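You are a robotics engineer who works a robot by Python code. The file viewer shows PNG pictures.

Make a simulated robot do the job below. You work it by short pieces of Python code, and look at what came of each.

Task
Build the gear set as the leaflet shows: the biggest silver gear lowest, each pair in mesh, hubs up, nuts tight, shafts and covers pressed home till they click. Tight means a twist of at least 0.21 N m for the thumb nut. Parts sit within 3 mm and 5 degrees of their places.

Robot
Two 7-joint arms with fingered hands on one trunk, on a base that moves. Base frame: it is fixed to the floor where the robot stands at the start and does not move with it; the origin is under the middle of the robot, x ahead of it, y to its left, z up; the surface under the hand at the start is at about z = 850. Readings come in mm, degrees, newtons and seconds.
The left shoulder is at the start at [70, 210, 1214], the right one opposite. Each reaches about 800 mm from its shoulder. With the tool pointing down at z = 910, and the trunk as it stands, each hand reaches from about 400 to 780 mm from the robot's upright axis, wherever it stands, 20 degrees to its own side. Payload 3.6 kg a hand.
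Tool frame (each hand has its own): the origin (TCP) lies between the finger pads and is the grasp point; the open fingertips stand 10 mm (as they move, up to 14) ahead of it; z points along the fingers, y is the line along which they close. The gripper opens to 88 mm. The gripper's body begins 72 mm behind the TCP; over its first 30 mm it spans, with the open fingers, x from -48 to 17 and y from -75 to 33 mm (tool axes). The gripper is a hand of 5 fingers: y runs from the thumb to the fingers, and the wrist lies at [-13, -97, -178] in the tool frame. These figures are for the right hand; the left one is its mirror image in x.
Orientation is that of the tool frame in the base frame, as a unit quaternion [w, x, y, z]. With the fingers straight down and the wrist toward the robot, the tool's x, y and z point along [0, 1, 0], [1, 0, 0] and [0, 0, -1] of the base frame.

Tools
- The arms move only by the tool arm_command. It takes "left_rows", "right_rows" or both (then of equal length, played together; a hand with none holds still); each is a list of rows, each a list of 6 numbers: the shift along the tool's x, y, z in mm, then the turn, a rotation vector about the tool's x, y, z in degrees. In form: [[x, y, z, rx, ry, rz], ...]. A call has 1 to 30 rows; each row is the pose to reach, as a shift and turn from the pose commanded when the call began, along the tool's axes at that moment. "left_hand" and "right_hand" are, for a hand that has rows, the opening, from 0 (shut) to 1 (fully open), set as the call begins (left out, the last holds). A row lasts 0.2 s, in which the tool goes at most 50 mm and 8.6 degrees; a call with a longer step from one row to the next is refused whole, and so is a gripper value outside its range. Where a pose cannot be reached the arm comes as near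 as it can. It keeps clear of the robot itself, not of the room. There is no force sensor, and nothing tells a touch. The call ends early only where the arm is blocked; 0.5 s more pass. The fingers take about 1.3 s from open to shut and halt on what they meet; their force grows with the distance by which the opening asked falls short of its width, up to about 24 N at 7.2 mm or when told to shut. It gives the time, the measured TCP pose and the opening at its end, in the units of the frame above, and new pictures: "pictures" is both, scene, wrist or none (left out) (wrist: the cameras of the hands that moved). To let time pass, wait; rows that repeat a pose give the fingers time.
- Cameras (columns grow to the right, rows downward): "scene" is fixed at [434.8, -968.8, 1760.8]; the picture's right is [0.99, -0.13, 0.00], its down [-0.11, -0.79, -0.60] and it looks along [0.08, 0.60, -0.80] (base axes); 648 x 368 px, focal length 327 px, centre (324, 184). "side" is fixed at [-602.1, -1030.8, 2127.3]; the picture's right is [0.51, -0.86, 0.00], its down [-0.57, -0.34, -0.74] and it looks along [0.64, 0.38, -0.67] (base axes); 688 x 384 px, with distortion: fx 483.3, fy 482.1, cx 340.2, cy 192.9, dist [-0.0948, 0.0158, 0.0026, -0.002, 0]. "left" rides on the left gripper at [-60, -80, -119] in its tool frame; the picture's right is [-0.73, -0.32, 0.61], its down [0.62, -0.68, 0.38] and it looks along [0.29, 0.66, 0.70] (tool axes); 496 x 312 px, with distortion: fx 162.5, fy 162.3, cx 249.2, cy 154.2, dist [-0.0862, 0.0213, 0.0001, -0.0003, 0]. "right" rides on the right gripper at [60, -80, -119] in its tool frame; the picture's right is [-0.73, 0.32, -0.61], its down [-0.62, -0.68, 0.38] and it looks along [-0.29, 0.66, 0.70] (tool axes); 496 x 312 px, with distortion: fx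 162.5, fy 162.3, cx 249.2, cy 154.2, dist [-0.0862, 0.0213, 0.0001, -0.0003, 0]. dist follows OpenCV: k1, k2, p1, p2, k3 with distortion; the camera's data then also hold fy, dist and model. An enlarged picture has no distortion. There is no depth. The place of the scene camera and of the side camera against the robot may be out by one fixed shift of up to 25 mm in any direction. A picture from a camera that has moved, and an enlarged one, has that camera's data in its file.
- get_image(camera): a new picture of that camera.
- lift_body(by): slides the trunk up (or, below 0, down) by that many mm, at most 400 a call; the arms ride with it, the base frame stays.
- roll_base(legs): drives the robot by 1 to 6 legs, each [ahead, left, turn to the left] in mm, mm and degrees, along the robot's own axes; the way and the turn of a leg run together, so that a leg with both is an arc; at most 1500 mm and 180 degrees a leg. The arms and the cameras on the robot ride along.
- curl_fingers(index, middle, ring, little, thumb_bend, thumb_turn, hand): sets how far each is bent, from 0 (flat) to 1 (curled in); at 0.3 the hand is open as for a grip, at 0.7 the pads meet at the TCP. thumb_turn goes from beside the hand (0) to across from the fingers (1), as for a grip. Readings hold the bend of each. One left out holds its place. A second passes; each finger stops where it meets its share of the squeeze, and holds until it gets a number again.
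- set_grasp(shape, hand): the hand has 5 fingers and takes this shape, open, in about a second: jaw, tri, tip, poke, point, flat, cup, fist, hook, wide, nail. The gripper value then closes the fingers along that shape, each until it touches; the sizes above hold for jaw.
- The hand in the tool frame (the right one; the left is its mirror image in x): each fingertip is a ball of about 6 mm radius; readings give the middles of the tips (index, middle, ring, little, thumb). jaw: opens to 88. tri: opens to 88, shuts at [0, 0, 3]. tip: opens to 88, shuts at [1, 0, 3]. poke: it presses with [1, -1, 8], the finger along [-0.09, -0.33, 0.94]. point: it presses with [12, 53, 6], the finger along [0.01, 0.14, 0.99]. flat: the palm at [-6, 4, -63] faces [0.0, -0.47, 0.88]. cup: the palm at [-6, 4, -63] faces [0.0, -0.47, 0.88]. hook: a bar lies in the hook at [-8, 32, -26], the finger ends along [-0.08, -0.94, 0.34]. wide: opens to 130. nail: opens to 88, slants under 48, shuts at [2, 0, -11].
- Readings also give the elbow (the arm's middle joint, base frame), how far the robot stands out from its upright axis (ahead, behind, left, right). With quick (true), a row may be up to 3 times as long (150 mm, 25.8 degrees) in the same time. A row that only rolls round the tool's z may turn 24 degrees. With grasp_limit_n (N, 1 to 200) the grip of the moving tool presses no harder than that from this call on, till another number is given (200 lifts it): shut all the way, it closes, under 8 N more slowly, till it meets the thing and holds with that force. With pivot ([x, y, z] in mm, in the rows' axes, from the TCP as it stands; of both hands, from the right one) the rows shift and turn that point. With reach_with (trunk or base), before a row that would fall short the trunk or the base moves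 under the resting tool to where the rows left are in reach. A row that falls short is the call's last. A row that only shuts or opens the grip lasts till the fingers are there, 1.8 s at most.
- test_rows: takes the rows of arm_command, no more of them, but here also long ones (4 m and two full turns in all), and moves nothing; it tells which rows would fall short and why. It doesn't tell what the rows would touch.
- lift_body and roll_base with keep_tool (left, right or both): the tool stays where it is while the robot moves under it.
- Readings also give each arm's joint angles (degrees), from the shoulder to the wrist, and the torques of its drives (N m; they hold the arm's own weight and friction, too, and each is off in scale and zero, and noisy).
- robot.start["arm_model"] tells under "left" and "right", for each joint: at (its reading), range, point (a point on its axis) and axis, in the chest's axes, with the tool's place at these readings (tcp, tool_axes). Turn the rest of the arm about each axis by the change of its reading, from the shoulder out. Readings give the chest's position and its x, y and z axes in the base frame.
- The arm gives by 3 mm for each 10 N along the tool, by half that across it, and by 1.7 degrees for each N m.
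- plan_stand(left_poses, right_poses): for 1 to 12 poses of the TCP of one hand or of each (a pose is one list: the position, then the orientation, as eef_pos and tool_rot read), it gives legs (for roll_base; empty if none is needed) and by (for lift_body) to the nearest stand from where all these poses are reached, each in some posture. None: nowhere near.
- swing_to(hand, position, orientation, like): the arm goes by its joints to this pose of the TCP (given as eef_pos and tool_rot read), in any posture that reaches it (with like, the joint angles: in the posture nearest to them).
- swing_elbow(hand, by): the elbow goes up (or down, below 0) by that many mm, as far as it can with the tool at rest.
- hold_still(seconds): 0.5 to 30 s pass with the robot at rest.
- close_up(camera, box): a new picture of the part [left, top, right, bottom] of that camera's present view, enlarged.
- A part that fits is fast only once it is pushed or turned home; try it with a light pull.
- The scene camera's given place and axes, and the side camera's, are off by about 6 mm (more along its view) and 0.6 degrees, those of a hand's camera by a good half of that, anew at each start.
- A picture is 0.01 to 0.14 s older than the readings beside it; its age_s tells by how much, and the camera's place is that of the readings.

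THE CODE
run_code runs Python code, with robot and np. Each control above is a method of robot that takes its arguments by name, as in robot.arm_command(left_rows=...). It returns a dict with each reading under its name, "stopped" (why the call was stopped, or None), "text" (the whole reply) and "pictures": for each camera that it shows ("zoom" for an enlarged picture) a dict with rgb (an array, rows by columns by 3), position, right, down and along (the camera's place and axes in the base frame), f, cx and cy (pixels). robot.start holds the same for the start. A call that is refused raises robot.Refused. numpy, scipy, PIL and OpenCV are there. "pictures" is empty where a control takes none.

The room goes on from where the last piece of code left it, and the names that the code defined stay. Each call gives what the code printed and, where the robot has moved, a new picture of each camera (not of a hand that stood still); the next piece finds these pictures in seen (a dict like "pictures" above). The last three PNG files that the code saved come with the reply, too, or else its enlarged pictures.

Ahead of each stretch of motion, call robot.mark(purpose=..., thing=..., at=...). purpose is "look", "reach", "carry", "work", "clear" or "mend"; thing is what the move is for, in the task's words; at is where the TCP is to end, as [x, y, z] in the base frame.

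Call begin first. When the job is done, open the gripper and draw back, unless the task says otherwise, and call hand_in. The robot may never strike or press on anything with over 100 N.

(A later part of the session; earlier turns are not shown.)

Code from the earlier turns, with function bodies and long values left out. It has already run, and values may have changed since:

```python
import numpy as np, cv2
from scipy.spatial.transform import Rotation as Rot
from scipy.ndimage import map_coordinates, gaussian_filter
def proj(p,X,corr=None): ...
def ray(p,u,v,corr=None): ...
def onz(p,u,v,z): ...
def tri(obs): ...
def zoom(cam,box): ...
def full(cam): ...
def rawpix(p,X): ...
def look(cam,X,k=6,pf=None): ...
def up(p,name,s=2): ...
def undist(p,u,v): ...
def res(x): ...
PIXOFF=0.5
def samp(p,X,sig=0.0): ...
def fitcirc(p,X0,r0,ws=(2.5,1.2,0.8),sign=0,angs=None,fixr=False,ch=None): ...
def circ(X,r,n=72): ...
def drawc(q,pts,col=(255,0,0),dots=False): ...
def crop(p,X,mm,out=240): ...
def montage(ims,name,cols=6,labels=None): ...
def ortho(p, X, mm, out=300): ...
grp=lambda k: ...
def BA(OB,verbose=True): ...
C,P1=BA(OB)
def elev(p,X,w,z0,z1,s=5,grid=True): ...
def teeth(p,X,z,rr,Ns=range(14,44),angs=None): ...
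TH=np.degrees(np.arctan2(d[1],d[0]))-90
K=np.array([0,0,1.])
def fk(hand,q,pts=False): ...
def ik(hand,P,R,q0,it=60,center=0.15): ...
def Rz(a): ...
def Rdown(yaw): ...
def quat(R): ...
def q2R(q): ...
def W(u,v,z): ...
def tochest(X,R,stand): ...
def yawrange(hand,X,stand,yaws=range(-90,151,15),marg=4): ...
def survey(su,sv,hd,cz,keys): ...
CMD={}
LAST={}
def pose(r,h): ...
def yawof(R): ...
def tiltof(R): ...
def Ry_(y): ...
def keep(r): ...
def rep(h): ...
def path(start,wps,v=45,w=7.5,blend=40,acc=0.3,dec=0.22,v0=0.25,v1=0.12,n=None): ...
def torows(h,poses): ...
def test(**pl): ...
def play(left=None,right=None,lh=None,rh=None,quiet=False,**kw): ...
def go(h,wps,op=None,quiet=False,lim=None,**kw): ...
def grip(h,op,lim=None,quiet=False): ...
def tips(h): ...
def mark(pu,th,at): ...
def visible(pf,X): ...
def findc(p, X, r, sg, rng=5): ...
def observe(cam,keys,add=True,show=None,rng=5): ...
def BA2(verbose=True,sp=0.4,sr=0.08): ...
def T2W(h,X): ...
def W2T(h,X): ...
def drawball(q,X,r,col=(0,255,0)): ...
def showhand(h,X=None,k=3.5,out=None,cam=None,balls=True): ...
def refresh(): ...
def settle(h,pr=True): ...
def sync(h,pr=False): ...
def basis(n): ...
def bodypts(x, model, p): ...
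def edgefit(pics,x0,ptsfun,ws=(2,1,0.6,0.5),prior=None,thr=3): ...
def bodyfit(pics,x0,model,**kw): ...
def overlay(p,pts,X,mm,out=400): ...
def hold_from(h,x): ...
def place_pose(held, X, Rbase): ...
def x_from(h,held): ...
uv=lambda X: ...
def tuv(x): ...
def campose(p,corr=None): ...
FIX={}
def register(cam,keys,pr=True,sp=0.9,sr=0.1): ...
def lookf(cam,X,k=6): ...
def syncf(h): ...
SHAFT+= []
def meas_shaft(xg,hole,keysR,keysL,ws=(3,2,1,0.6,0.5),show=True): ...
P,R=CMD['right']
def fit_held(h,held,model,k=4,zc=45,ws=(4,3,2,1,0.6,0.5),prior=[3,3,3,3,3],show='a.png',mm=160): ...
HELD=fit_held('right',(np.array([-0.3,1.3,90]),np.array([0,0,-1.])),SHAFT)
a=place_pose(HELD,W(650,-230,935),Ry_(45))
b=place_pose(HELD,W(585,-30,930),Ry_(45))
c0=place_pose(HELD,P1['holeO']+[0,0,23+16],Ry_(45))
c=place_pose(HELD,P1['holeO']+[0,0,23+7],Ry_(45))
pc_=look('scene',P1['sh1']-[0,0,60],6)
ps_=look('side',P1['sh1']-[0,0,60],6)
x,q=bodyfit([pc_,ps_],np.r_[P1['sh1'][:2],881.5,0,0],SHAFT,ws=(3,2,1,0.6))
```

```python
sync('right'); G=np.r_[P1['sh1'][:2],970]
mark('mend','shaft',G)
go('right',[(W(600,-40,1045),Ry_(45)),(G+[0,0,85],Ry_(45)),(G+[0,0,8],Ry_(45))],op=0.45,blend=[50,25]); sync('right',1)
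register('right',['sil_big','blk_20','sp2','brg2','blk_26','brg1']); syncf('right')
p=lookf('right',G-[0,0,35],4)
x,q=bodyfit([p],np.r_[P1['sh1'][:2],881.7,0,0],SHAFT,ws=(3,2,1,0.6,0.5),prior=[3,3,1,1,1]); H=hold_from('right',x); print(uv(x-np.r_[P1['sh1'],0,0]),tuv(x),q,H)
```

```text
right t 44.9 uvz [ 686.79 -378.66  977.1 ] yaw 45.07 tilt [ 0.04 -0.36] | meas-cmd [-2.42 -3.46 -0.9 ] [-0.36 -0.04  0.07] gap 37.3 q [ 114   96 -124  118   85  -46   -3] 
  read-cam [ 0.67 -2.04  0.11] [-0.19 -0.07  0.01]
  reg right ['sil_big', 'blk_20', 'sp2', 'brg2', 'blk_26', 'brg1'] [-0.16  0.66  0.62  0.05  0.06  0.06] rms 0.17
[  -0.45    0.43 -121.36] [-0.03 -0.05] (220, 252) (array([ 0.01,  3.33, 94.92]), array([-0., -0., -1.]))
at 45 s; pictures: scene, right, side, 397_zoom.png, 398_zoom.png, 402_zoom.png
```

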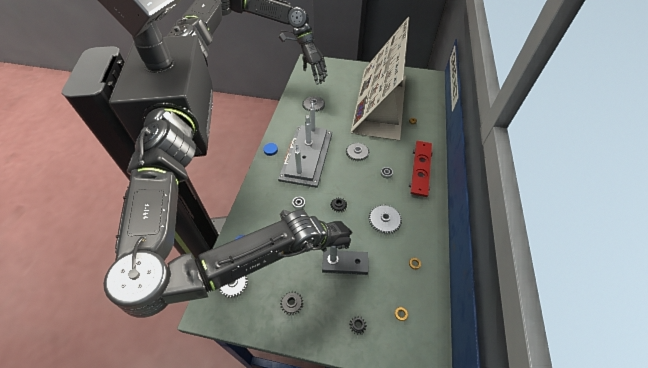

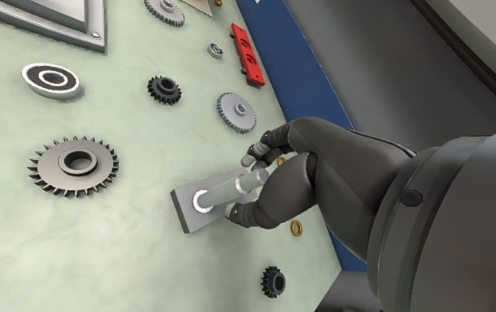

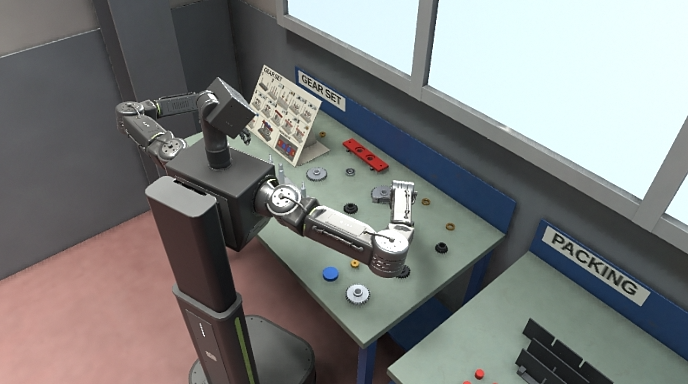

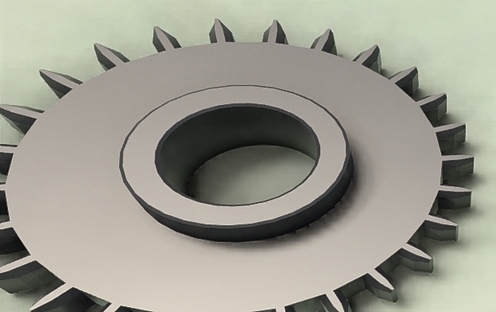

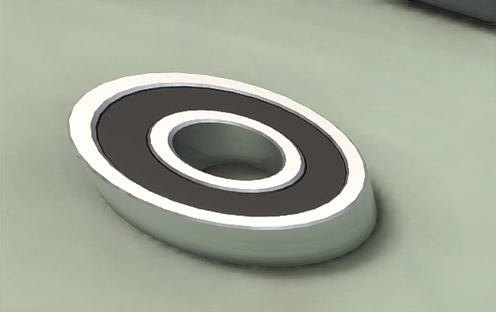

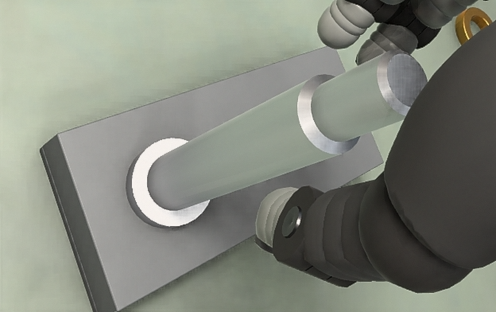

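```python
P,R=CMD['right']; G=T2W('right',[0.2,2.8,8])
go('right',[(G,R)],v=8,quiet=True)
grip('right',0.06); print(tips('right'),LAST['right_bend'])
mark('carry','shaft',P1['holeO']+[0,0,120])
go('right',[(G+[0,0,40],R)],v=18); sync('right',1); print(tips('right'),LAST['right_bend'])
HELD=fit_held('right',(np.array([-0.3,0.5,87]),np.array([0,0,-1.])),SHAFT)
```

```text
right t 47.5 uvz [ 688.87 -374.95  969.4 ] yaw 45.07 tilt [ 0.06 -0.25] | meas-cmd [ 0.54 -0.14  1.09] [-0.12 -0.11  0.04] gap 12.0 q [ 114   95 -125  118   84  -44   -2] 
[[  8.7  10.    3.4]
 [ -7.3  13.8   2.8]
 [-21.4  -6.5 -51.1]
 [-29.9  -6.8 -56.1]
 [ -0.2 -11.    1.6]] [0.66, 0.63, 0.99, 1.0, 0.64, 1.0]
right t 49.2 uvz [ 688.3  -375.15 1008.7 ] yaw 45.07 tilt [-0.05 -0.22] | meas-cmd [-0.02 -0.34  0.39] [-0.09  0.01  0.04] gap 11.4 q [ 116   96 -119  119   88  -52   -3] 
  read-cam [ 1.   -1.37  0.78] [-0.2  -0.04  0.05]
[[  7.5   9.9   3.1]
 [ -8.   13.9   2.7]
 [-20.5  -4.7 -55.4]
 [-31.4  -5.  -59.5]
 [ -0.2 -11.    1.6]] [0.66, 0.63, 1.0, 1.0, 0.64, 1.0]
held [-0.75 -0.97 87.04] [-0.57  1.84] (150, 252) at [ 686.91 -375.07  920.88] tilt [1.86 0.94]
at 49 s; pictures: scene, right, side, a.png
```

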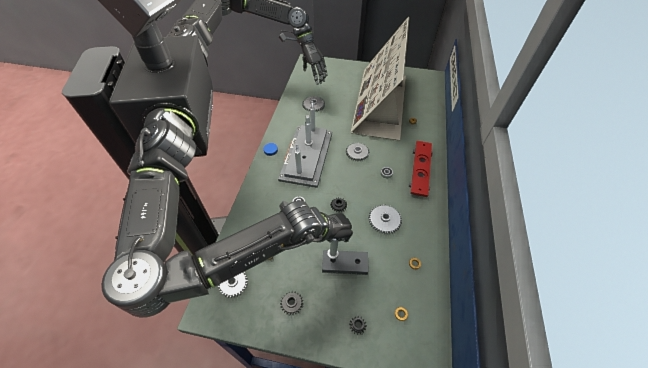

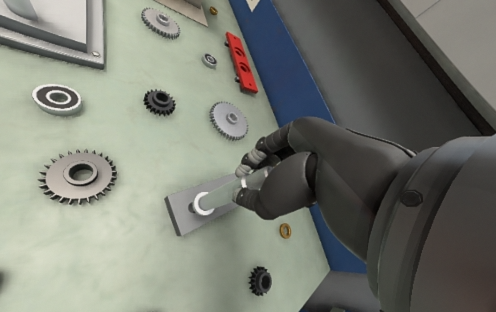

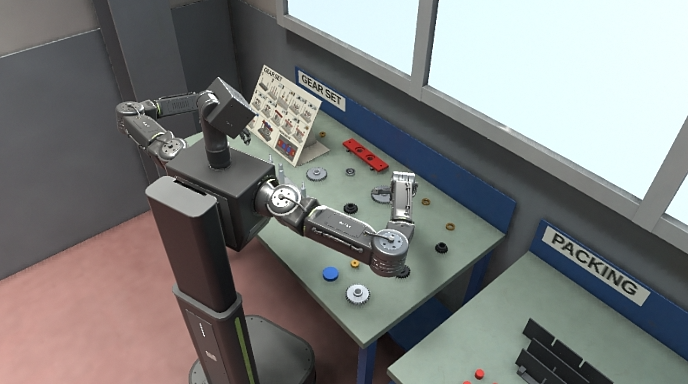

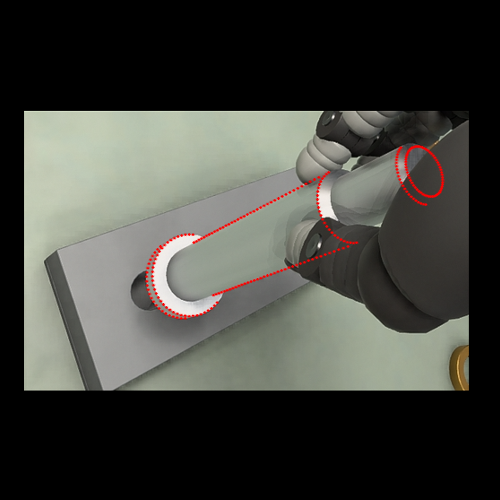

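```python
a=place_pose(HELD,W(650,-230,935),Ry_(45)); b=place_pose(HELD,W(585,-30,932),Ry_(45)); c0=place_pose(HELD,P1['holeO']+[0,0,23+18],Ry_(45)); c=place_pose(HELD,P1['holeO']+[0,0,23+9],Ry_(45))
mark('carry','shaft',c[0])
go('right',[a,b,c0,c],v=35,blend=[60,50,8],acc=0.2,v0=0.15,dec=0.15,v1=0.08); sync('right',1); print(tips('right'))
x2=meas_shaft(x_from('right',HELD),P1['holeO'],['holeO','postI','sil_A','cov1'],['holeO','postI','sil_A','cov1'],ws=(5,3,2,1,0.6,0.5))
```

```text
right t 53.9 uvz [ 518.11  -19.24 1006.7 ] yaw 44.92 tilt [1.84 0.87] | meas-cmd [2.22 0.5  1.87] [-0.02 -0.14 -0.09] gap 11.4 q [ 105   23 -111  134   48  -70   97] 
  read-cam [ 0.55 -1.35  2.23] [-0.07 -0.05  0.13]
[[  7.3   8.7   1.3]
 [ -3.6  14.2   2.9]
 [-20.5  -4.7 -55.4]
 [-31.4  -5.  -59.5]
 [ -0.2 -11.    1.6]]
  reg right ['cov1'] [-0.14  0.42 -0.33 -0.02 -0.02 -0.02] rms 0.01
  reg left ['holeO', 'postI', 'sil_A', 'cov1'] [ 0.22  0.37 -0.18 -0.03  0.   -0.  ] rms 0.03
shaft [520.64 -21.17 921.05] tilt [-0.72  3.15] (98, 504) foot-hole [ 2.61 -2.83 12.27] held (array([-3.54, -2.25, 83.36]), array([ 0.04,  0.06, -1.  ]))
at 54 s; pictures: scene, right, side, a.png
```

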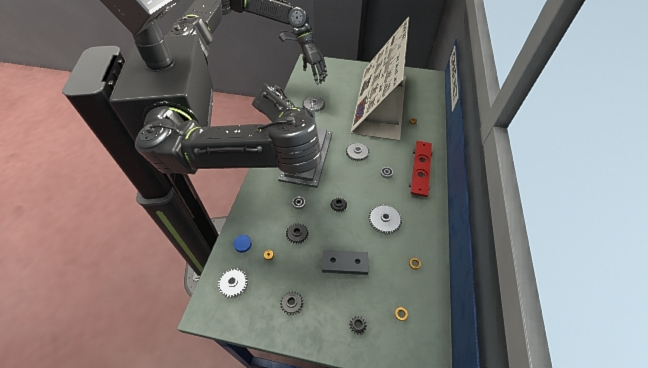

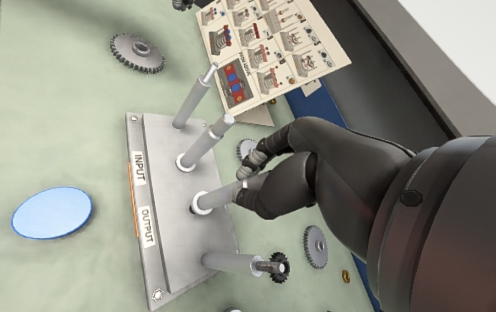

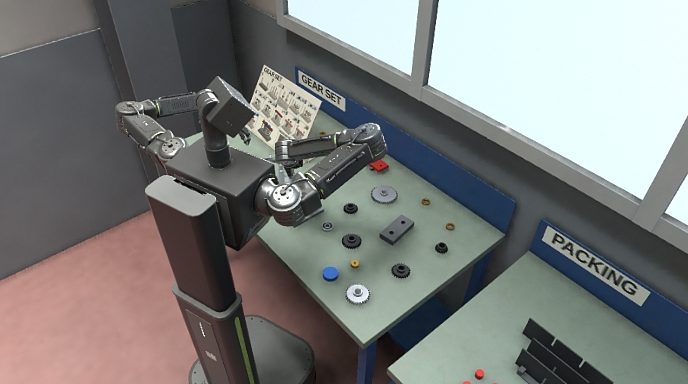

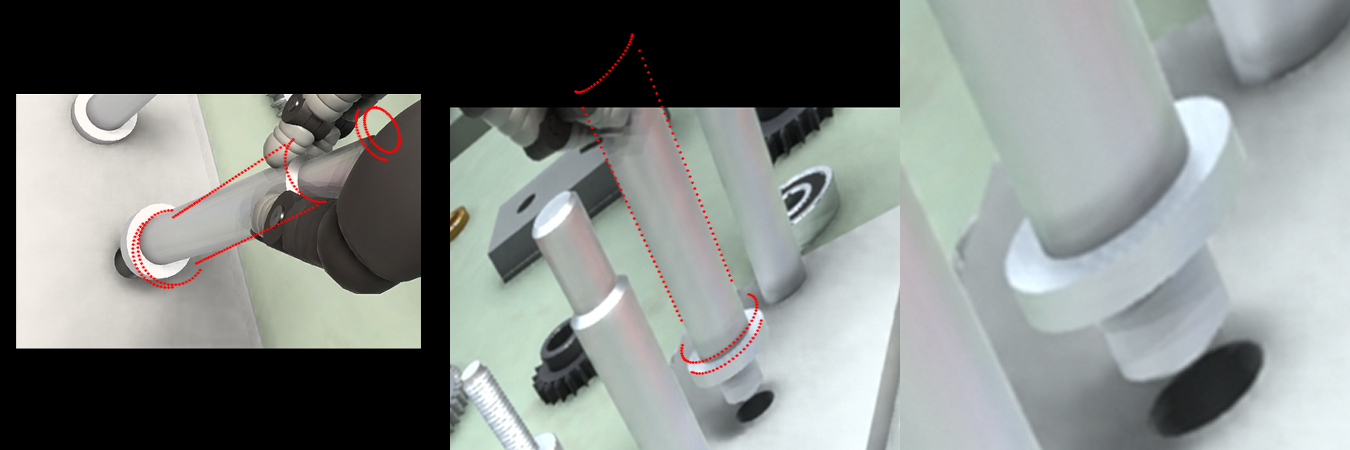

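```python
lib8=r'''
POST=[('s',8,98,9),('c',105,9,(-180,180)),('c',133,3.05,(-180,180))]
def gradmap(p):
    if 'G' not in p:
        im=p['rgb'].astype(float); p['G']=(gaussian_filter(im,(1.2,1.2,0),order=(0,1,0)),gaussian_filter(im,(1.2,1.2,0),order=(1,0,0)))
    return p['G']
def score(p,P,Tg,cap=6):
    gx,gy=gradmap(p); q=proj(p,P); tg=proj(p,P+0.1*Tg)-q; tg/=np.linalg.norm(tg,axis=1)[:,None]; i=np.round(q-PIXOFF).astype(int); H,Wd=gx.shape[:2]
    ok=(i[:,0]>=0)&(i[:,0]<Wd)&(i[:,1]>=0)&(i[:,1]<H); i=i[ok]; tg=tg[ok]; a=gx[i[:,1],i[:,0]]; b=gy[i[:,1],i[:,0]]
    gn=np.linalg.norm(-tg[:,1:]*a+tg[:,:1]*b,axis=1); gt=np.linalg.norm(tg[:,:1]*a+tg[:,1:]*b,axis=1)
    return np.clip(gn-1.5*gt,0,cap).sum()
def search(pics,x0,ptsfun,sd,n=1500,tr=None,top=4,**kw):
    rng=np.random.default_rng(0); tr=tr or (lambda d: np.array(x0)+d); sd=np.array(sd,float)
    f=lambda d: sum(score(p,*ptsfun(tr(d),p)[:2]) for p in pics)
    Ds=rng.normal(size=(n,len(sd)))*sd; Ds[0]=0; sc=np.array([f(d) for d in Ds]); best=None
    for j in np.argsort(-sc)[:top]:
        x,q=edgefit(pics,tr(Ds[j]),ptsfun,ws=(2,1.2,0.7,0.5),**kw); s=sum(score(p,*ptsfun(x,p)[:2]) for p in pics)
        if best is None or s>best[0]: best=(s,x,q)
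    return best[1],best[2]
def bodysearch(pics,x0,model,sd=(1.5,1.5,1.5,3,3),piv=0,n=1200,prior=(3,3,3,4,4)):
    x0=np.array(x0,float)
    tr=lambda d: x0+np.r_[d[0]-piv*np.radians(d[3]),d[1]-piv*np.radians(d[4]),d[2:]]
    return search(pics,x0,lambda x,p: bodypts(x,model,p),sd,n=n,tr=tr,prior=prior)
STATIC=[]
def regm(cam,items=None,pr=True,k=None,show=None):
    # register the camera to the fixed, upright bodies: items = [(origin, model, look-height)]
    items=items or STATIC; pf=full(cam); pics=[]
    for X,m,hz in items:
        if visible(pf,X+[0,0,hz]):
            d=np.linalg.norm(X+[0,0,hz]-pf['position']); p=look(cam,X+[0,0,hz],k or min(6,max(2.2,d/(70 if hz>20 else 45))),pf); p['item']=(X,m); pics.append(p)
    o,R=campose(pics[0])
    def fun(c,p):
        P,Tg,_=bodypts(np.r_[p['item'][0],0,0],p['item'][1],p); Rr=Rot.from_rotvec(np.radians(c[3:])).as_matrix()
        return o+(((P-o)@R-c[:3])@Rr)@R.T,Tg
    c,q=search(pics,np.zeros(6),fun,[1,1,1,.08,.08,.08],n=120,top=2,prior=[1,1,1,.1,.1,.1])
    FIX[cam]=(c,tuple(pf['position']))
    if pr: print('  regm',cam,c,q)
    if show: montage([drawc(dict(p,rgb=p['rgb'].copy()),fun(c,p)[0],dots=0.7) for p in pics],show,3)
    return c
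'''
open('lib8.py','w').write(lib8); exec(lib8)
ZP=P1['holeI'][2]; ZC=891.6
STATIC[:]=[(np.r_[P1['postI'][:2],ZP],POST,85),(np.r_[P1['postO'][:2],ZP],POST,85),(np.r_[P1['holeI'][:2],ZC],SHAFT,65)]
regm('right',show='b.png'); regm('left'); syncf('right')
xg=x_from('right',HELD); pr_=lookf('right',xg[:3]+[0,0,45],4); pl_=lookf('left',xg[:3]+[0,0,35],4)
x2,q=bodysearch([pr_,pl_],xg,SHAFT,piv=84); n=bodypts(x2,SHAFT,pr_)[2]
print('shaft',uv(x2),'tilt',tuv(x2),q,'foot-hole',uv(x2[:3]-23*n-P1['holeO']),'held',hold_from('right',x2))
montage([overlay(p,bodypts(x2,SHAFT,p)[0],x2[:3]+[0,0,40],160,450) for p in (pr_,pl_)],'a.png')
```

```text
regm right [ 0.91 -0.   -1.08  0.03 -0.11 -0.  ] (552, 672)
  regm left [-0.   -0.17 -0.26 -0.11  0.04  0.04] (312, 462)
shaft [518.54 -16.99 917.22] tilt [ 1.82 -2.2 ] (209, 504) foot-hole [-0.51  3.49  8.44] held (array([ 0.83, -1.05, 88.39]), array([-0.06,  0.03, -1.  ]))
at 54 s; pictures: b.png, a.png
```

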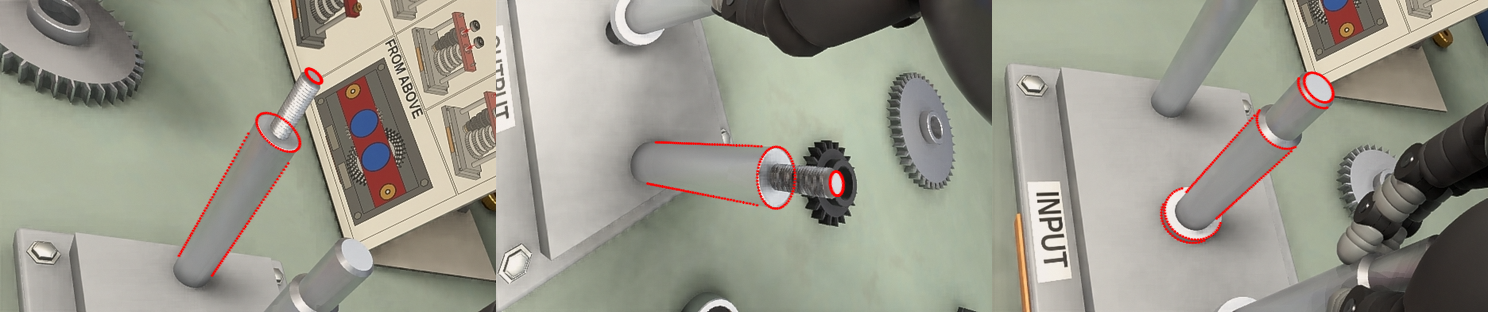

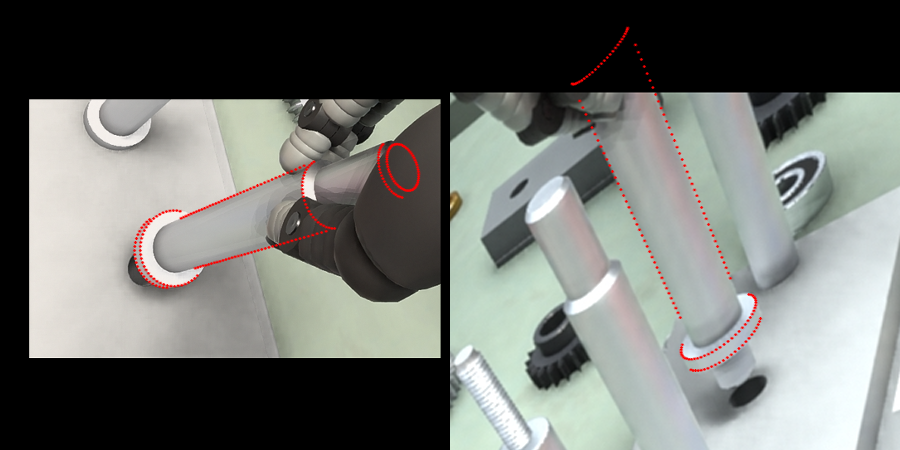

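```python
def meas_shaft(xg,hole,sd=(1,1,1,1.5,1.5),piv=84):
    regm('right'); regm('left'); syncf('right')
    if xg is None: xg=x_from('right',HELD)
    pr_=lookf('right',xg[:3]+[0,0,45],4); pl_=lookf('left',xg[:3]+[0,0,35],4)
    x,q=bodysearch([pr_,pl_],xg,SHAFT,piv=piv,sd=sd,n=400); n=bodypts(x,SHAFT,pr_)[2]
    print('shaft',uv(x),'tilt',tuv(x),q,'foot-hole',uv(x[:3]-23*n-hole),'held',hold_from('right',x))
    montage([overlay(pr_,bodypts(x,SHAFT,pr_)[0],x[:3]+[0,0,40],160,400),overlay(pl_,bodypts(x,SHAFT,pl_)[0],x[:3]+[0,0,40],160,400),crop(lookf('left',x[:3],6),x[:3]-[0,0,10],60,400)],'a.png')
    return x
HELD=hold_from('right',x2); c=place_pose(HELD,P1['holeO']+[0,0,23+2.5],Ry_(45))
go('right',[c],v=4,w=1.2); sync('right',1)
x2=meas_shaft(None,P1['holeO'])
```

```text
right t 55.4 uvz [ 513.87  -19.26 1000.4 ] yaw 44.96 tilt [ 3.66 -0.95] | meas-cmd [-0.36 -1.74  0.8 ] [ 0.31 -0.15 -0.08] gap 5.4 q [ 108   20 -114  134   48  -70  100] 
  read-cam [-0.49 -0.84  0.93] [-0.1  -0.07 -0.05]
  regm right [ 1.03  0.77 -0.95 -0.03  0.01 -0.08] (537, 672)
  regm left [-0.11 -0.18 -0.14 -0.09  0.06  0.04] (305, 462)
shaft [513.21 -26.7  912.35] tilt [2.71 2.02] (59, 504) foot-hole [-6.19 -7.91  3.58] held (array([ 0.89, -8.62, 88.01]), array([-0.06,  0.09, -0.99]))
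at 55 s; pictures: scene, right, side, a.png
```

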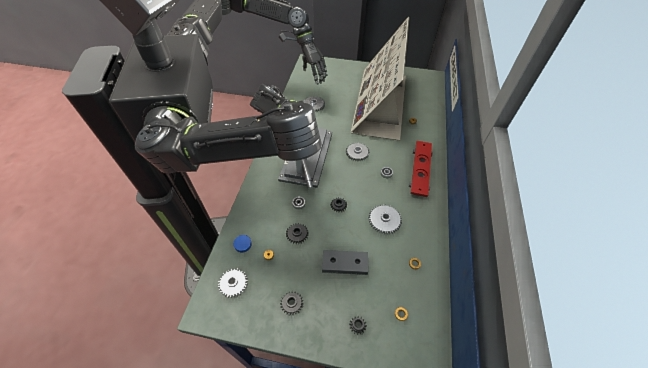

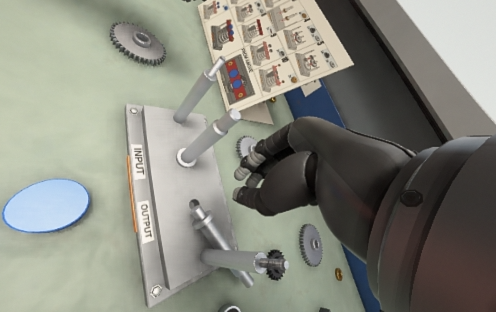

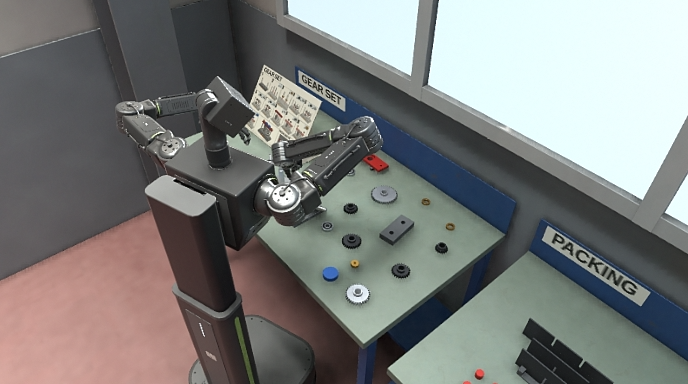

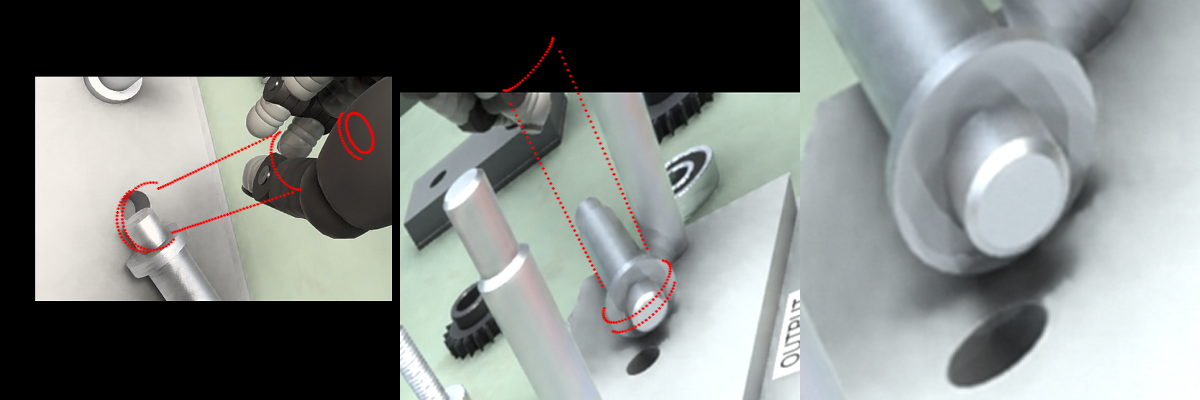

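```python
Xs=W(540,-90,898)
regm('right'); regm('left'); syncf('right')
pr_=lookf('right',Xs,3); pl_=lookf('left',Xs,5); pc_=look('scene',Xs,6); ps_=look('side',Xs,6)
up(pr_,'a.png',2); montage([crop(pc_,Xs,200,600),crop(ps_,Xs,200,600)],'b.png'); up(pl_,'c.png',1.5)
```

```text
regm right [ 1.06  0.72 -0.93 -0.04  0.   -0.08] (539, 672)
  regm left [-0.08 -0.19 -0.03 -0.07  0.05  0.05] (293, 462)
at 55 s; pictures: a.png, b.png, c.png
```

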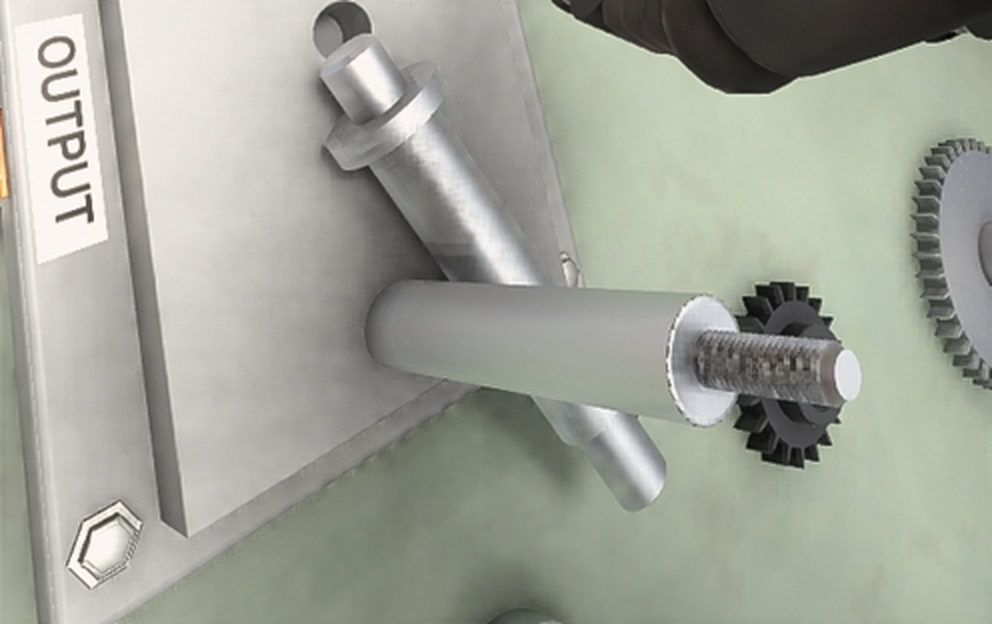

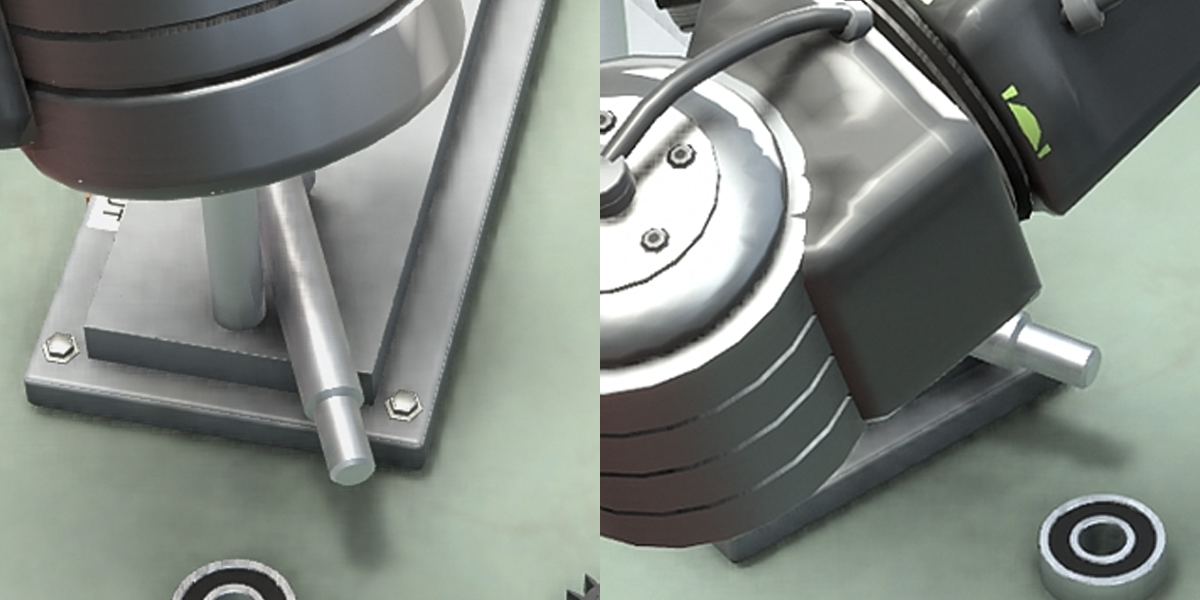

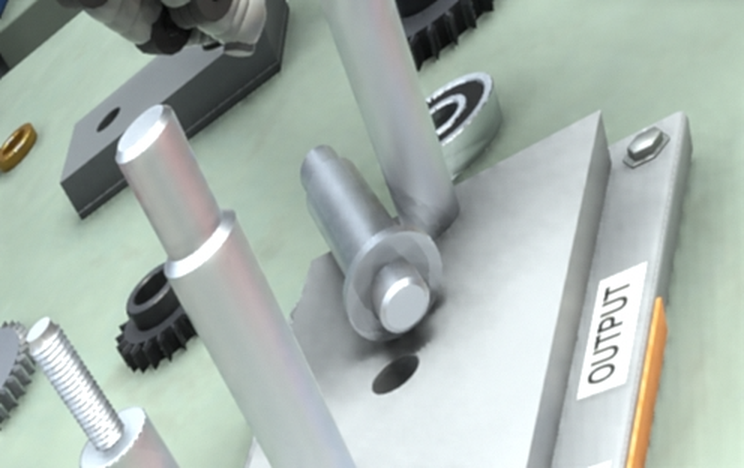

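```python
def bodypts2(o3,n,model,p):
    a=np.cross(n,[0.3,0.5,0.81]); a/=np.linalg.norm(a); b=np.cross(n,a); o,_=campose(p); P=[];Tg=[]
    c=o-o3; ph=np.arctan2(c@b,c@a); rho=np.hypot(c@a,c@b)
    for m in model:
        if m[0]=='c':
            lo,hi=m[3] if len(m)>3 else (-180,180); t=ph+np.radians(np.arange(lo,hi,6.))[:,None]
            P.append(o3+n*m[1]+m[2]*(a*np.cos(t)+b*np.sin(t))); Tg.append(-a*np.sin(t)+b*np.cos(t))
        else:
            h=np.arange(m[1],m[2],2.)[:,None]
            for sg in(-1,1):
                t=ph+sg*np.arccos(min(1,m[3]/rho)); P.append(o3+n*h+m[3]*(a*np.cos(t)+b*np.sin(t))); Tg.append(n+0*h)
    return np.concatenate(P),np.concatenate(Tg)
nvec=lambda az,el: np.array([np.cos(np.radians(el))*np.cos(np.radians(az+TH)),np.cos(np.radians(el))*np.sin(np.radians(az+TH)),np.sin(np.radians(el))])
A,e=tri([(pl_,402/1.5,304/1.5),(pr_,346/2,52/2)]); B,e2=tri([(crop(pc_,Xs,200,600),351,470),(crop(ps_,Xs,200,600),492,367)]); print(uv(A),e,uv(B),e2,np.linalg.norm(A-B))
n=uv(B-A)/np.linalg.norm(B-A); az,el=np.degrees(np.arctan2(n[1],n[0])),np.degrees(np.arcsin(n[2]))
SH2=[('c',-0.3,15,(-100,100)),('c',-5.5,15,(-100,100)),('s',8,92,10),('c',93.2,10,(-80,80)),('s',100,119,7.5),('c',119.7,7.5,(-80,80)),('s',-20,-9,7.5),('c',-21.3,7.5,(-80,80))]
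fn=lambda x,p: bodypts2(x[:3],nvec(*x[3:]),SH2,p)
xl,q=search([pr_,pl_,pc_],np.r_[B-121.2*nvec(az,el),az,el],fn,[.7,.7,.7,.5,.5],n=200); NL=nvec(*xl[3:]); print(uv(xl),xl[3:],q)
for hh in(-23,0,47,70,80,93,121): print(hh,uv(xl[:3]+hh*NL))
dp=P1['postO']-xl[:3]; dp[2]=0; print('post along',dp@NL,'across',np.cross(NL,dp)[2],uv(P1['postO']))
for a in[(86,325),(372,372)]: print('plate corner',uv(onz(crop(pc_,Xs,200,600),*a,ZP)))
montage([overlay(p,fn(xl,p)[0],xl[:3]+50*NL,190,500) for p in(pr_,pl_,pc_)],'a.png')
```

```text
[510.4  -25.14 903.09] [0.56, 0.56] [ 571.85 -152.47  894.01] [0.13, 0.13] 141.68172811120567
[519.52 -44.1  900.72] [-63.84  -4.21] (405, 795)
-23 [509.41 -23.51 902.4 ]
0 [519.52 -44.1  900.72]
47 [540.18 -86.18 897.27]
70 [ 550.29 -106.76  895.58]
80 [ 554.69 -115.72  894.85]
93 [ 560.4  -127.35  893.89]
121 [ 572.71 -152.42  891.84]
post along 40.16349033737117 across -21.119528578927348 [ 518.26  -89.59 1018.78]
plate corner [ 469.31 -105.63  885.8 ]
plate corner [ 567.86 -105.57  885.8 ]
at 55 s; pictures: a.png
```

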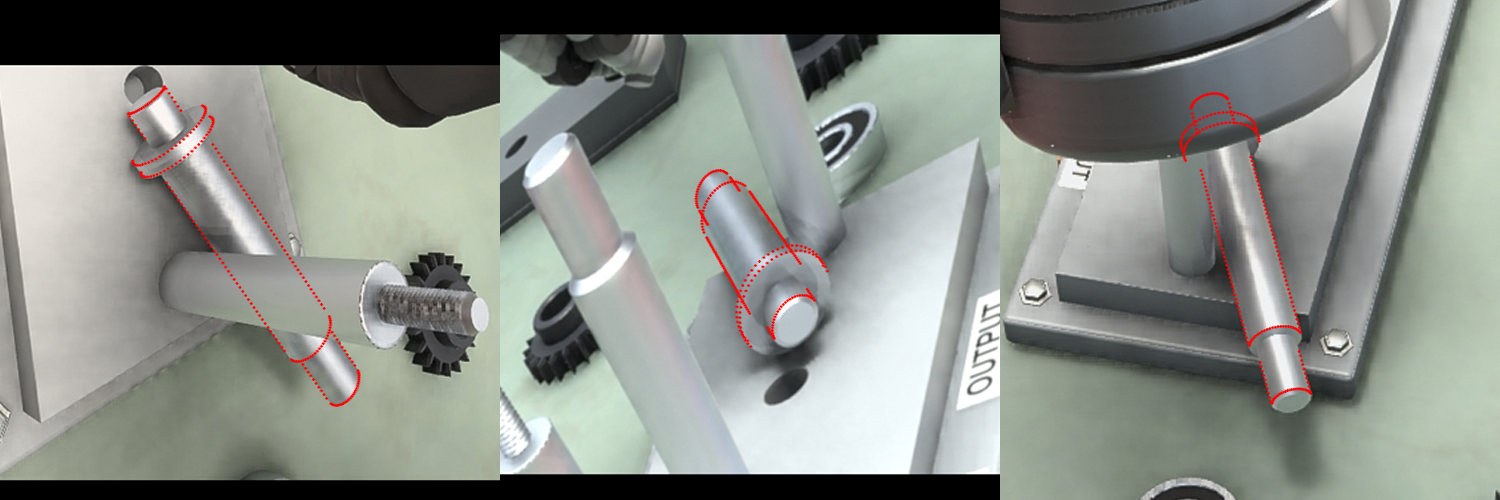

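```python
xg_=-NL; zg_=-K-(-K@xg_)*xg_; zg_/=np.linalg.norm(zg_); Rg=np.c_[xg_,np.cross(zg_,xg_),zg_]; G=xl[:3]+77*NL-1.5*zg_
print(uv(G),yawof(Rg),tiltof(Rg),(np.r_[P1['postO'][:2],950]-G)@Rg,(P1['postO']-G)@Rg)
def Rside(phi): z=nvec(phi,0); x=-K; return np.c_[x,np.cross(z,x),z]
ST=(*LAST['robot x, y, heading'],LAST['chest position'][2])
q=np.array(LAST['right_joint angles'])
for nm,P,R in [('grasp',G,Rg),('lift',G+[0,0,150],Rg)]+[('side%d z%d'%(ph,z),np.r_[P1['holeO'][:2],z],Rside(ph)) for ph in (10,20) for z in (1130,990,968)]:
    Pc,Rc=tochest(P,R,ST); q2,e,m=ik('right',Pc,Rc,q); pt=fk('right',q2,True)[3]; print(nm,q2.round(),round(e,1),round(m),'elbow',pt[3].round(),'wrist',pt[5].round())
```

```text
[ 553.42 -113.13  896.56] 26.1555636660907 [-1.85  3.77] [ 40.45 -21.18 -50.61] [  45.5   -21.18 -119.2 ]
grasp [  84.   42. -118.  135.   25.  -73.  105.] 0.0 8 elbow [ 311. -394.  -36.] wrist [ 298. -121. -142.]
lift [ 120.   42. -118.  143.   58.  -68.  104.] 0.0 1 elbow [ 287. -395.  110.] wrist [ 298. -121.    8.]
side10 z1130 [ 157.  -23. -136.  144.   23.  -81.   97.] 49.2 0 elbow [195. -69. 245.] wrist [225. -31. -44.]
side10 z990 [ 10.  28. -70. 132. -56. -52. -23.] 0.0 12 elbow [ 125. -327. -278.] wrist [ 197.  -51. -213.]
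side10 z968 [  9.  29. -71. 129. -60. -51. -18.] 0.0 15 elbow [ 124. -332. -276.] wrist [ 197.  -51. -235.]
side20 z1130 [ 19.  22. -55. 144. -15. -64. -54.] 65.2 0 elbow [ 182. -302. -270.] wrist [239. -72. -99.]
side20 z990 [ 24.  38. -80. 134. -52. -49. -12.] 0.0 10 elbow [ 180. -374. -234.] wrist [ 212.  -83. -213.]
side20 z968 [ 23.  38. -82. 131. -57. -48.  -7.] 0.0 13 elbow [ 175. -374. -236.] wrist [ 212.  -83. -235.]
at 55 s; pictures: none, as the robot has not moved
```

```python
for cz in (1300,1350,1390):
  ST=(*LAST['robot x, y, heading'],cz); q=np.array(LAST['right_joint angles']); print(cz)
  seq=[('grasp',G,Rg),('lift',G+[0,0,140],Rg)]
  pp=path((G+[0,0,140],Rg),[(np.r_[P1['holeO'][:2],1135],Rside(18))],n=12)
  seq+=[('rot%d'%i,*p) for i,p in enumerate(pp)]+[('side z%d'%z,np.r_[P1['holeO'][:2],z],Rside(18)) for z in (1050,968)]
  for nm,P,R in seq:
    Pc,Rc=tochest(P,R,ST); q,e,m=ik('right',Pc,Rc,q); pt=fk('right',q,True)[3]
    if nm[:3]!='rot' or nm in('rot3','rot6','rot11'): print(' ',nm,q.round(),round(e,1),round(m),'elbow',pt[3].round(),'wrist',pt[5].round())
```

```text
1300
  grasp [  55.   44. -101.  123.   10.  -71.   93.] 0.0 10 elbow [ 262. -399. -143.] wrist [ 298. -121. -227.]
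  lift [  99.   41. -121.  140.   35.  -72.  108.] 0.0 4 elbow [ 315. -391.   25.] wrist [ 298. -121.  -87.]
  rot3 [ 126.   -2. -144.  144.   28.  -79.  131.] 0.6 0 elbow [ 329. -178.  161.] wrist [241. -72. -97.]
  rot6 [ 134.  -23. -145.  144.   27.  -81.  126.] 64.4 0 elbow [283. -73. 175.] wrist [ 219.  -57. -110.]
  rot11 [  3.  24. -54. 143. -29. -44. -51.] 0.0 1 elbow [  99. -313. -288.] wrist [ 208.  -77. -152.]
  side z1050 [ -7.  25. -51. 130. -46. -26. -37.] 0.0 14 elbow [  49. -318. -287.] wrist [ 208.  -77. -237.]
  side z968 [-23.  11. -34. 114. -67.   0. -28.] 0.0 30 elbow [ -27. -249. -290.] wrist [ 208.  -77. -319.]
1350
  grasp [ 38.  42. -88. 115.   3. -66.  85.] 0.0 15 elbow [ 223. -391. -193.] wrist [ 298. -121. -277.]
  lift [  86.   42. -118.  135.   26.  -73.  106.] 0.0 8 elbow [ 313. -393.  -30.] wrist [ 298. -121. -137.]
  rot3 [ 117.   -8. -147.  139.   23.  -81.  136.] 24.8 0 elbow [ 348. -150.  115.] wrist [ 237.  -63. -142.]
  rot6 [ 120.  -23. -147.  141.   23.  -81.  123.] 108.0 0 elbow [319. -74. 119.] wrist [ 202.  -53. -148.]
  rot11 [  2.  29. -58. 136. -43. -37. -36.] 0.0 8 elbow [  92. -334. -280.] wrist [ 208.  -77. -202.]
  side z1050 [ -9.  25. -52. 121. -68. -21. -15.] 0.0 23 elbow [  43. -318. -286.] wrist [ 208.  -77. -287.]
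  side z968 [ -1.  27. -63. 103. -99. -30.  23.] 0.0 41 elbow [  78. -325. -284.] wrist [ 208.  -77. -369.]
1390
  grasp [ 31.  39. -85. 107.  -1. -60.  83.] 0.0 21 elbow [ 205. -380. -216.] wrist [ 298. -121. -317.]
  lift [  73.   43. -113.  131.   18.  -73.  101.] 0.0 8 elbow [ 298. -397.  -79.] wrist [ 298. -121. -177.]
  rot3 [ 107.   -7. -147.  134.   19.  -81.  134.] 53.4 0 elbow [ 365. -157.   67.] wrist [ 234.  -55. -175.]
  rot6 [ -8.  21. -53. 132. -46. -50.  -9.] 0.0 12 elbow [  47. -296. -294.] wrist [ 202.  -59. -220.]
  rot11 [  0.  30. -59. 129. -54. -33. -23.] 0.0 15 elbow [  84. -340. -278.] wrist [ 208.  -77. -242.]
  side z1050 [ -5.  27. -57. 113. -86. -24.   7.] 0.0 31 elbow [  59. -325. -284.] wrist [ 208.  -77. -327.]
  side z968 [   8.   27.  -75.   93. -101.  -40.   33.] 0.0 41 elbow [ 115. -323. -281.] wrist [ 208.  -77. -409.]
at 55 s; pictures: none, as the robot has not moved
```

```python
mark('mend','shaft',G)
r=keep(robot.lift_body(by=160,keep_tool='both')); print(r['stopped'],LAST['chest position']); sync('left'); sync('right'); rep('right'); rep('left')
pp=path(CMD['right'],[(CMD['right'][0]+W(12,0,50),Ry_(42)),(G-zg_*160,Rg),(G-zg_*55,Rg)],blend=[25,25],v=35)
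test(right=pp+[(G,Rg)])
```

```text
None [95.8, -205.5, 1374.0]
right t 58.5 uvz [514.56 -18.02 998.77] yaw 44.92 tilt [ 3.49 -1.19] | meas-cmd [0. 0. 0.] [ 0. -0. -0.] gap 5.2 q [  87   13 -129  120   22  -68  109] 
left t 58.5 uvz [473.43 305.83 989.87] yaw -44.75 tilt [ 0.04 -0.39] | meas-cmd [0. 0. 0.] [ 0. -0. -0.] gap 87.7 q [  81   71 -117   91  133  -34  -77] 
test: every row is in reach
right fingertips at the last pose, as now bent (base frame): [[491.0, -284.0, 895.0], [494.0, -298.0, 895.0], [481.0, -318.0, 944.0], [481.0, -328.0, 948.0], [475.0, -294.0, 896.0]]
at 58 s; pictures: scene, side
```

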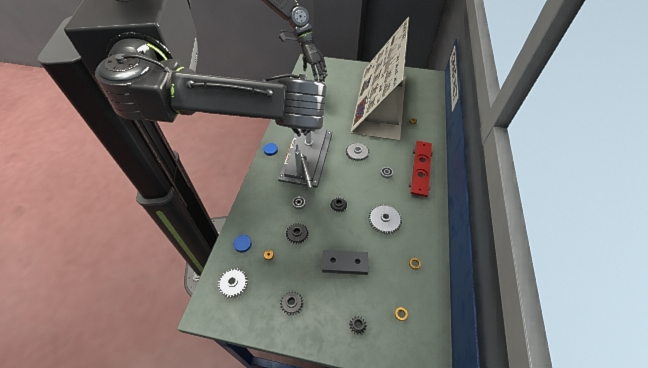

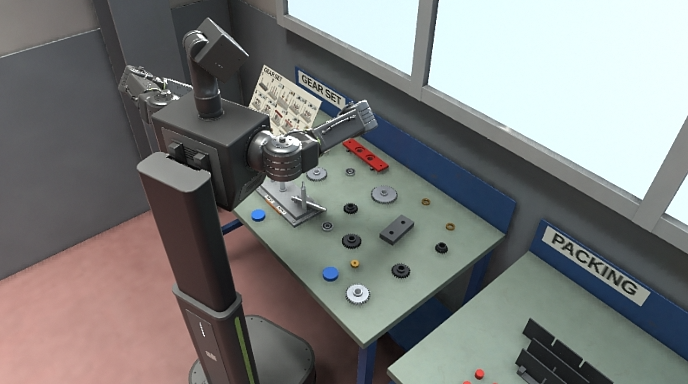

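```python
play(right=pp,rh=0.45); sync('right',1)
regm('right'); syncf('right')
pr_=lookf('right',xl[:3]+70*NL,3.5)
xl2,q=search([pr_,pc_],xl,fn,[.7,.7,.7,.5,.5],n=100,prior=[1,1,1,1,1]); print(uv(xl2),xl2[3:],q)
print('grasp pt in tool',W2T('right',xl2[:3]+77*nvec(*xl2[3:])),'axis',nvec(*xl2[3:])@pose(LAST,'right')[1],'post',W2T('right',P1['postO']))
up(overlay(pr_,fn(xl2,pr_)[0],xl[:3]+70*NL,220,700),'a.png',1)
```

```text
right t 61.0 uvz [ 556.11 -117.92  953.8 ] yaw 26.47 tilt [-1.73  3.67] | meas-cmd [ 0.91 -1.17  2.39] [-0.1  -0.14  0.31] gap 39.2 q [  74   36 -127  122    9  -66  114] 
  read-cam [0.37 0.13 0.95] [-0.02  0.05  0.15]
  regm right [ 0.18 -0.19  0.05 -0.09 -0.13 -0.08] (318, 462)
[519.48 -44.01 900.46] [-63.91  -4.11] (222, 530)
grasp pt in tool [ 1.45  0.14 58.05] axis [-1. -0.  0.] post [ 46.68 -20.88 -62.85]
at 61 s; pictures: scene, right, side, a.png
```

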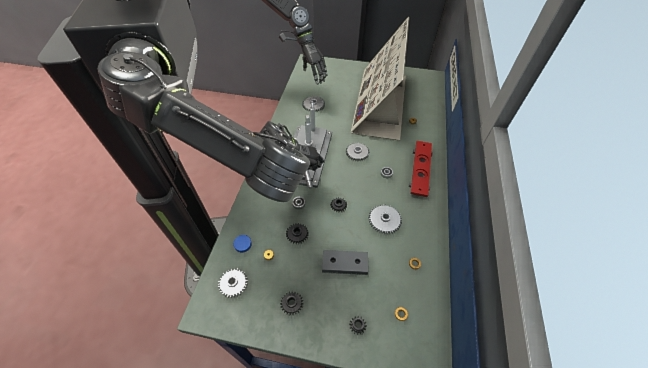

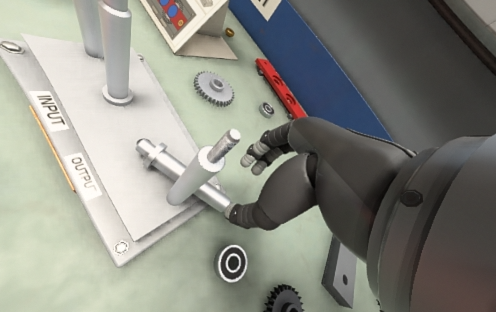

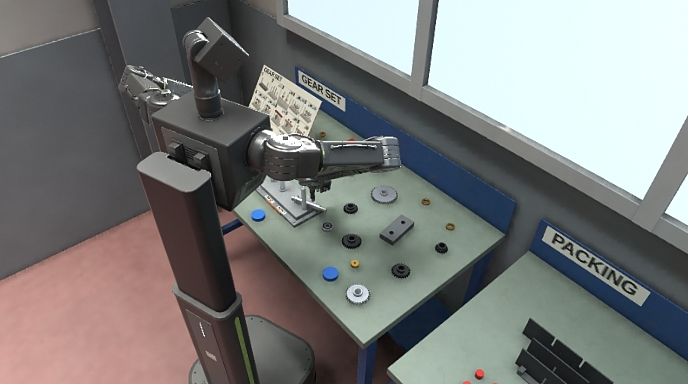

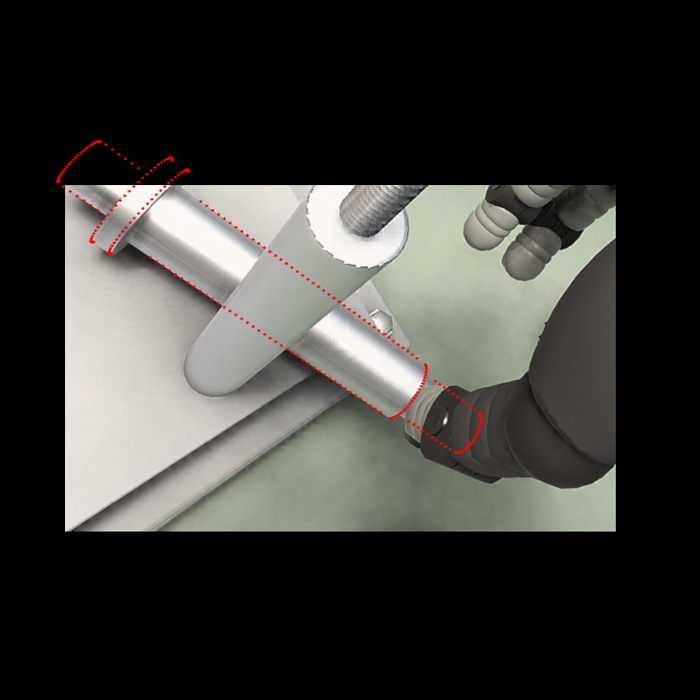

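```python
NL=nvec(*xl2[3:]); P,R=CMD['right']; G=xl2[:3]+73*NL-1.5*zg_
go('right',[(G-zg_*25,Rg),(G,Rg)],v=20); sync('right',1)
regm('right'); syncf('right')
print('grasp pt in tool',W2T('right',xl2[:3]+73*NL),'post',W2T('right',P1['postO']),tips('right')[[0,1,4]])
pc_=look('scene',G,6); ps_=look('side',G,6); q=showhand('right',T2W('right',[0,0,0]),4)
ims=[crop(pc_,G,90,450),crop(ps_,G,90,450),crop(q,G,90,450)]
for im in ims[:2]:
    for i in (0,1,4): drawball(im,T2W('right',tips('right')[i]),6)
montage(ims,'a.png')
```

```text
right t 62.9 uvz [ 551.41 -110.04  897.1 ] yaw 26.38 tilt [-1.73  3.67] | meas-cmd [-0.14 -0.54  0.37] [-0.1  -0.14  0.23] gap 39.2 q [  64   33 -124  111    4  -63  114] 
  read-cam [-0.31 -0.94  0.33] [ 0.05 -0.1   0.03]
  regm right [-0.42  1.35 -1.52  0.42  0.21 -0.07] (136, 210)
grasp pt in tool [-0.4   0.62  2.44] post [  40.65  -19.39 -118.69] [[  7.9  24.8   3.3]
 [ -7.1  25.4   3.4]
 [  0.6 -27.7   1.7]]
at 63 s; pictures: scene, right, side, a.png
```

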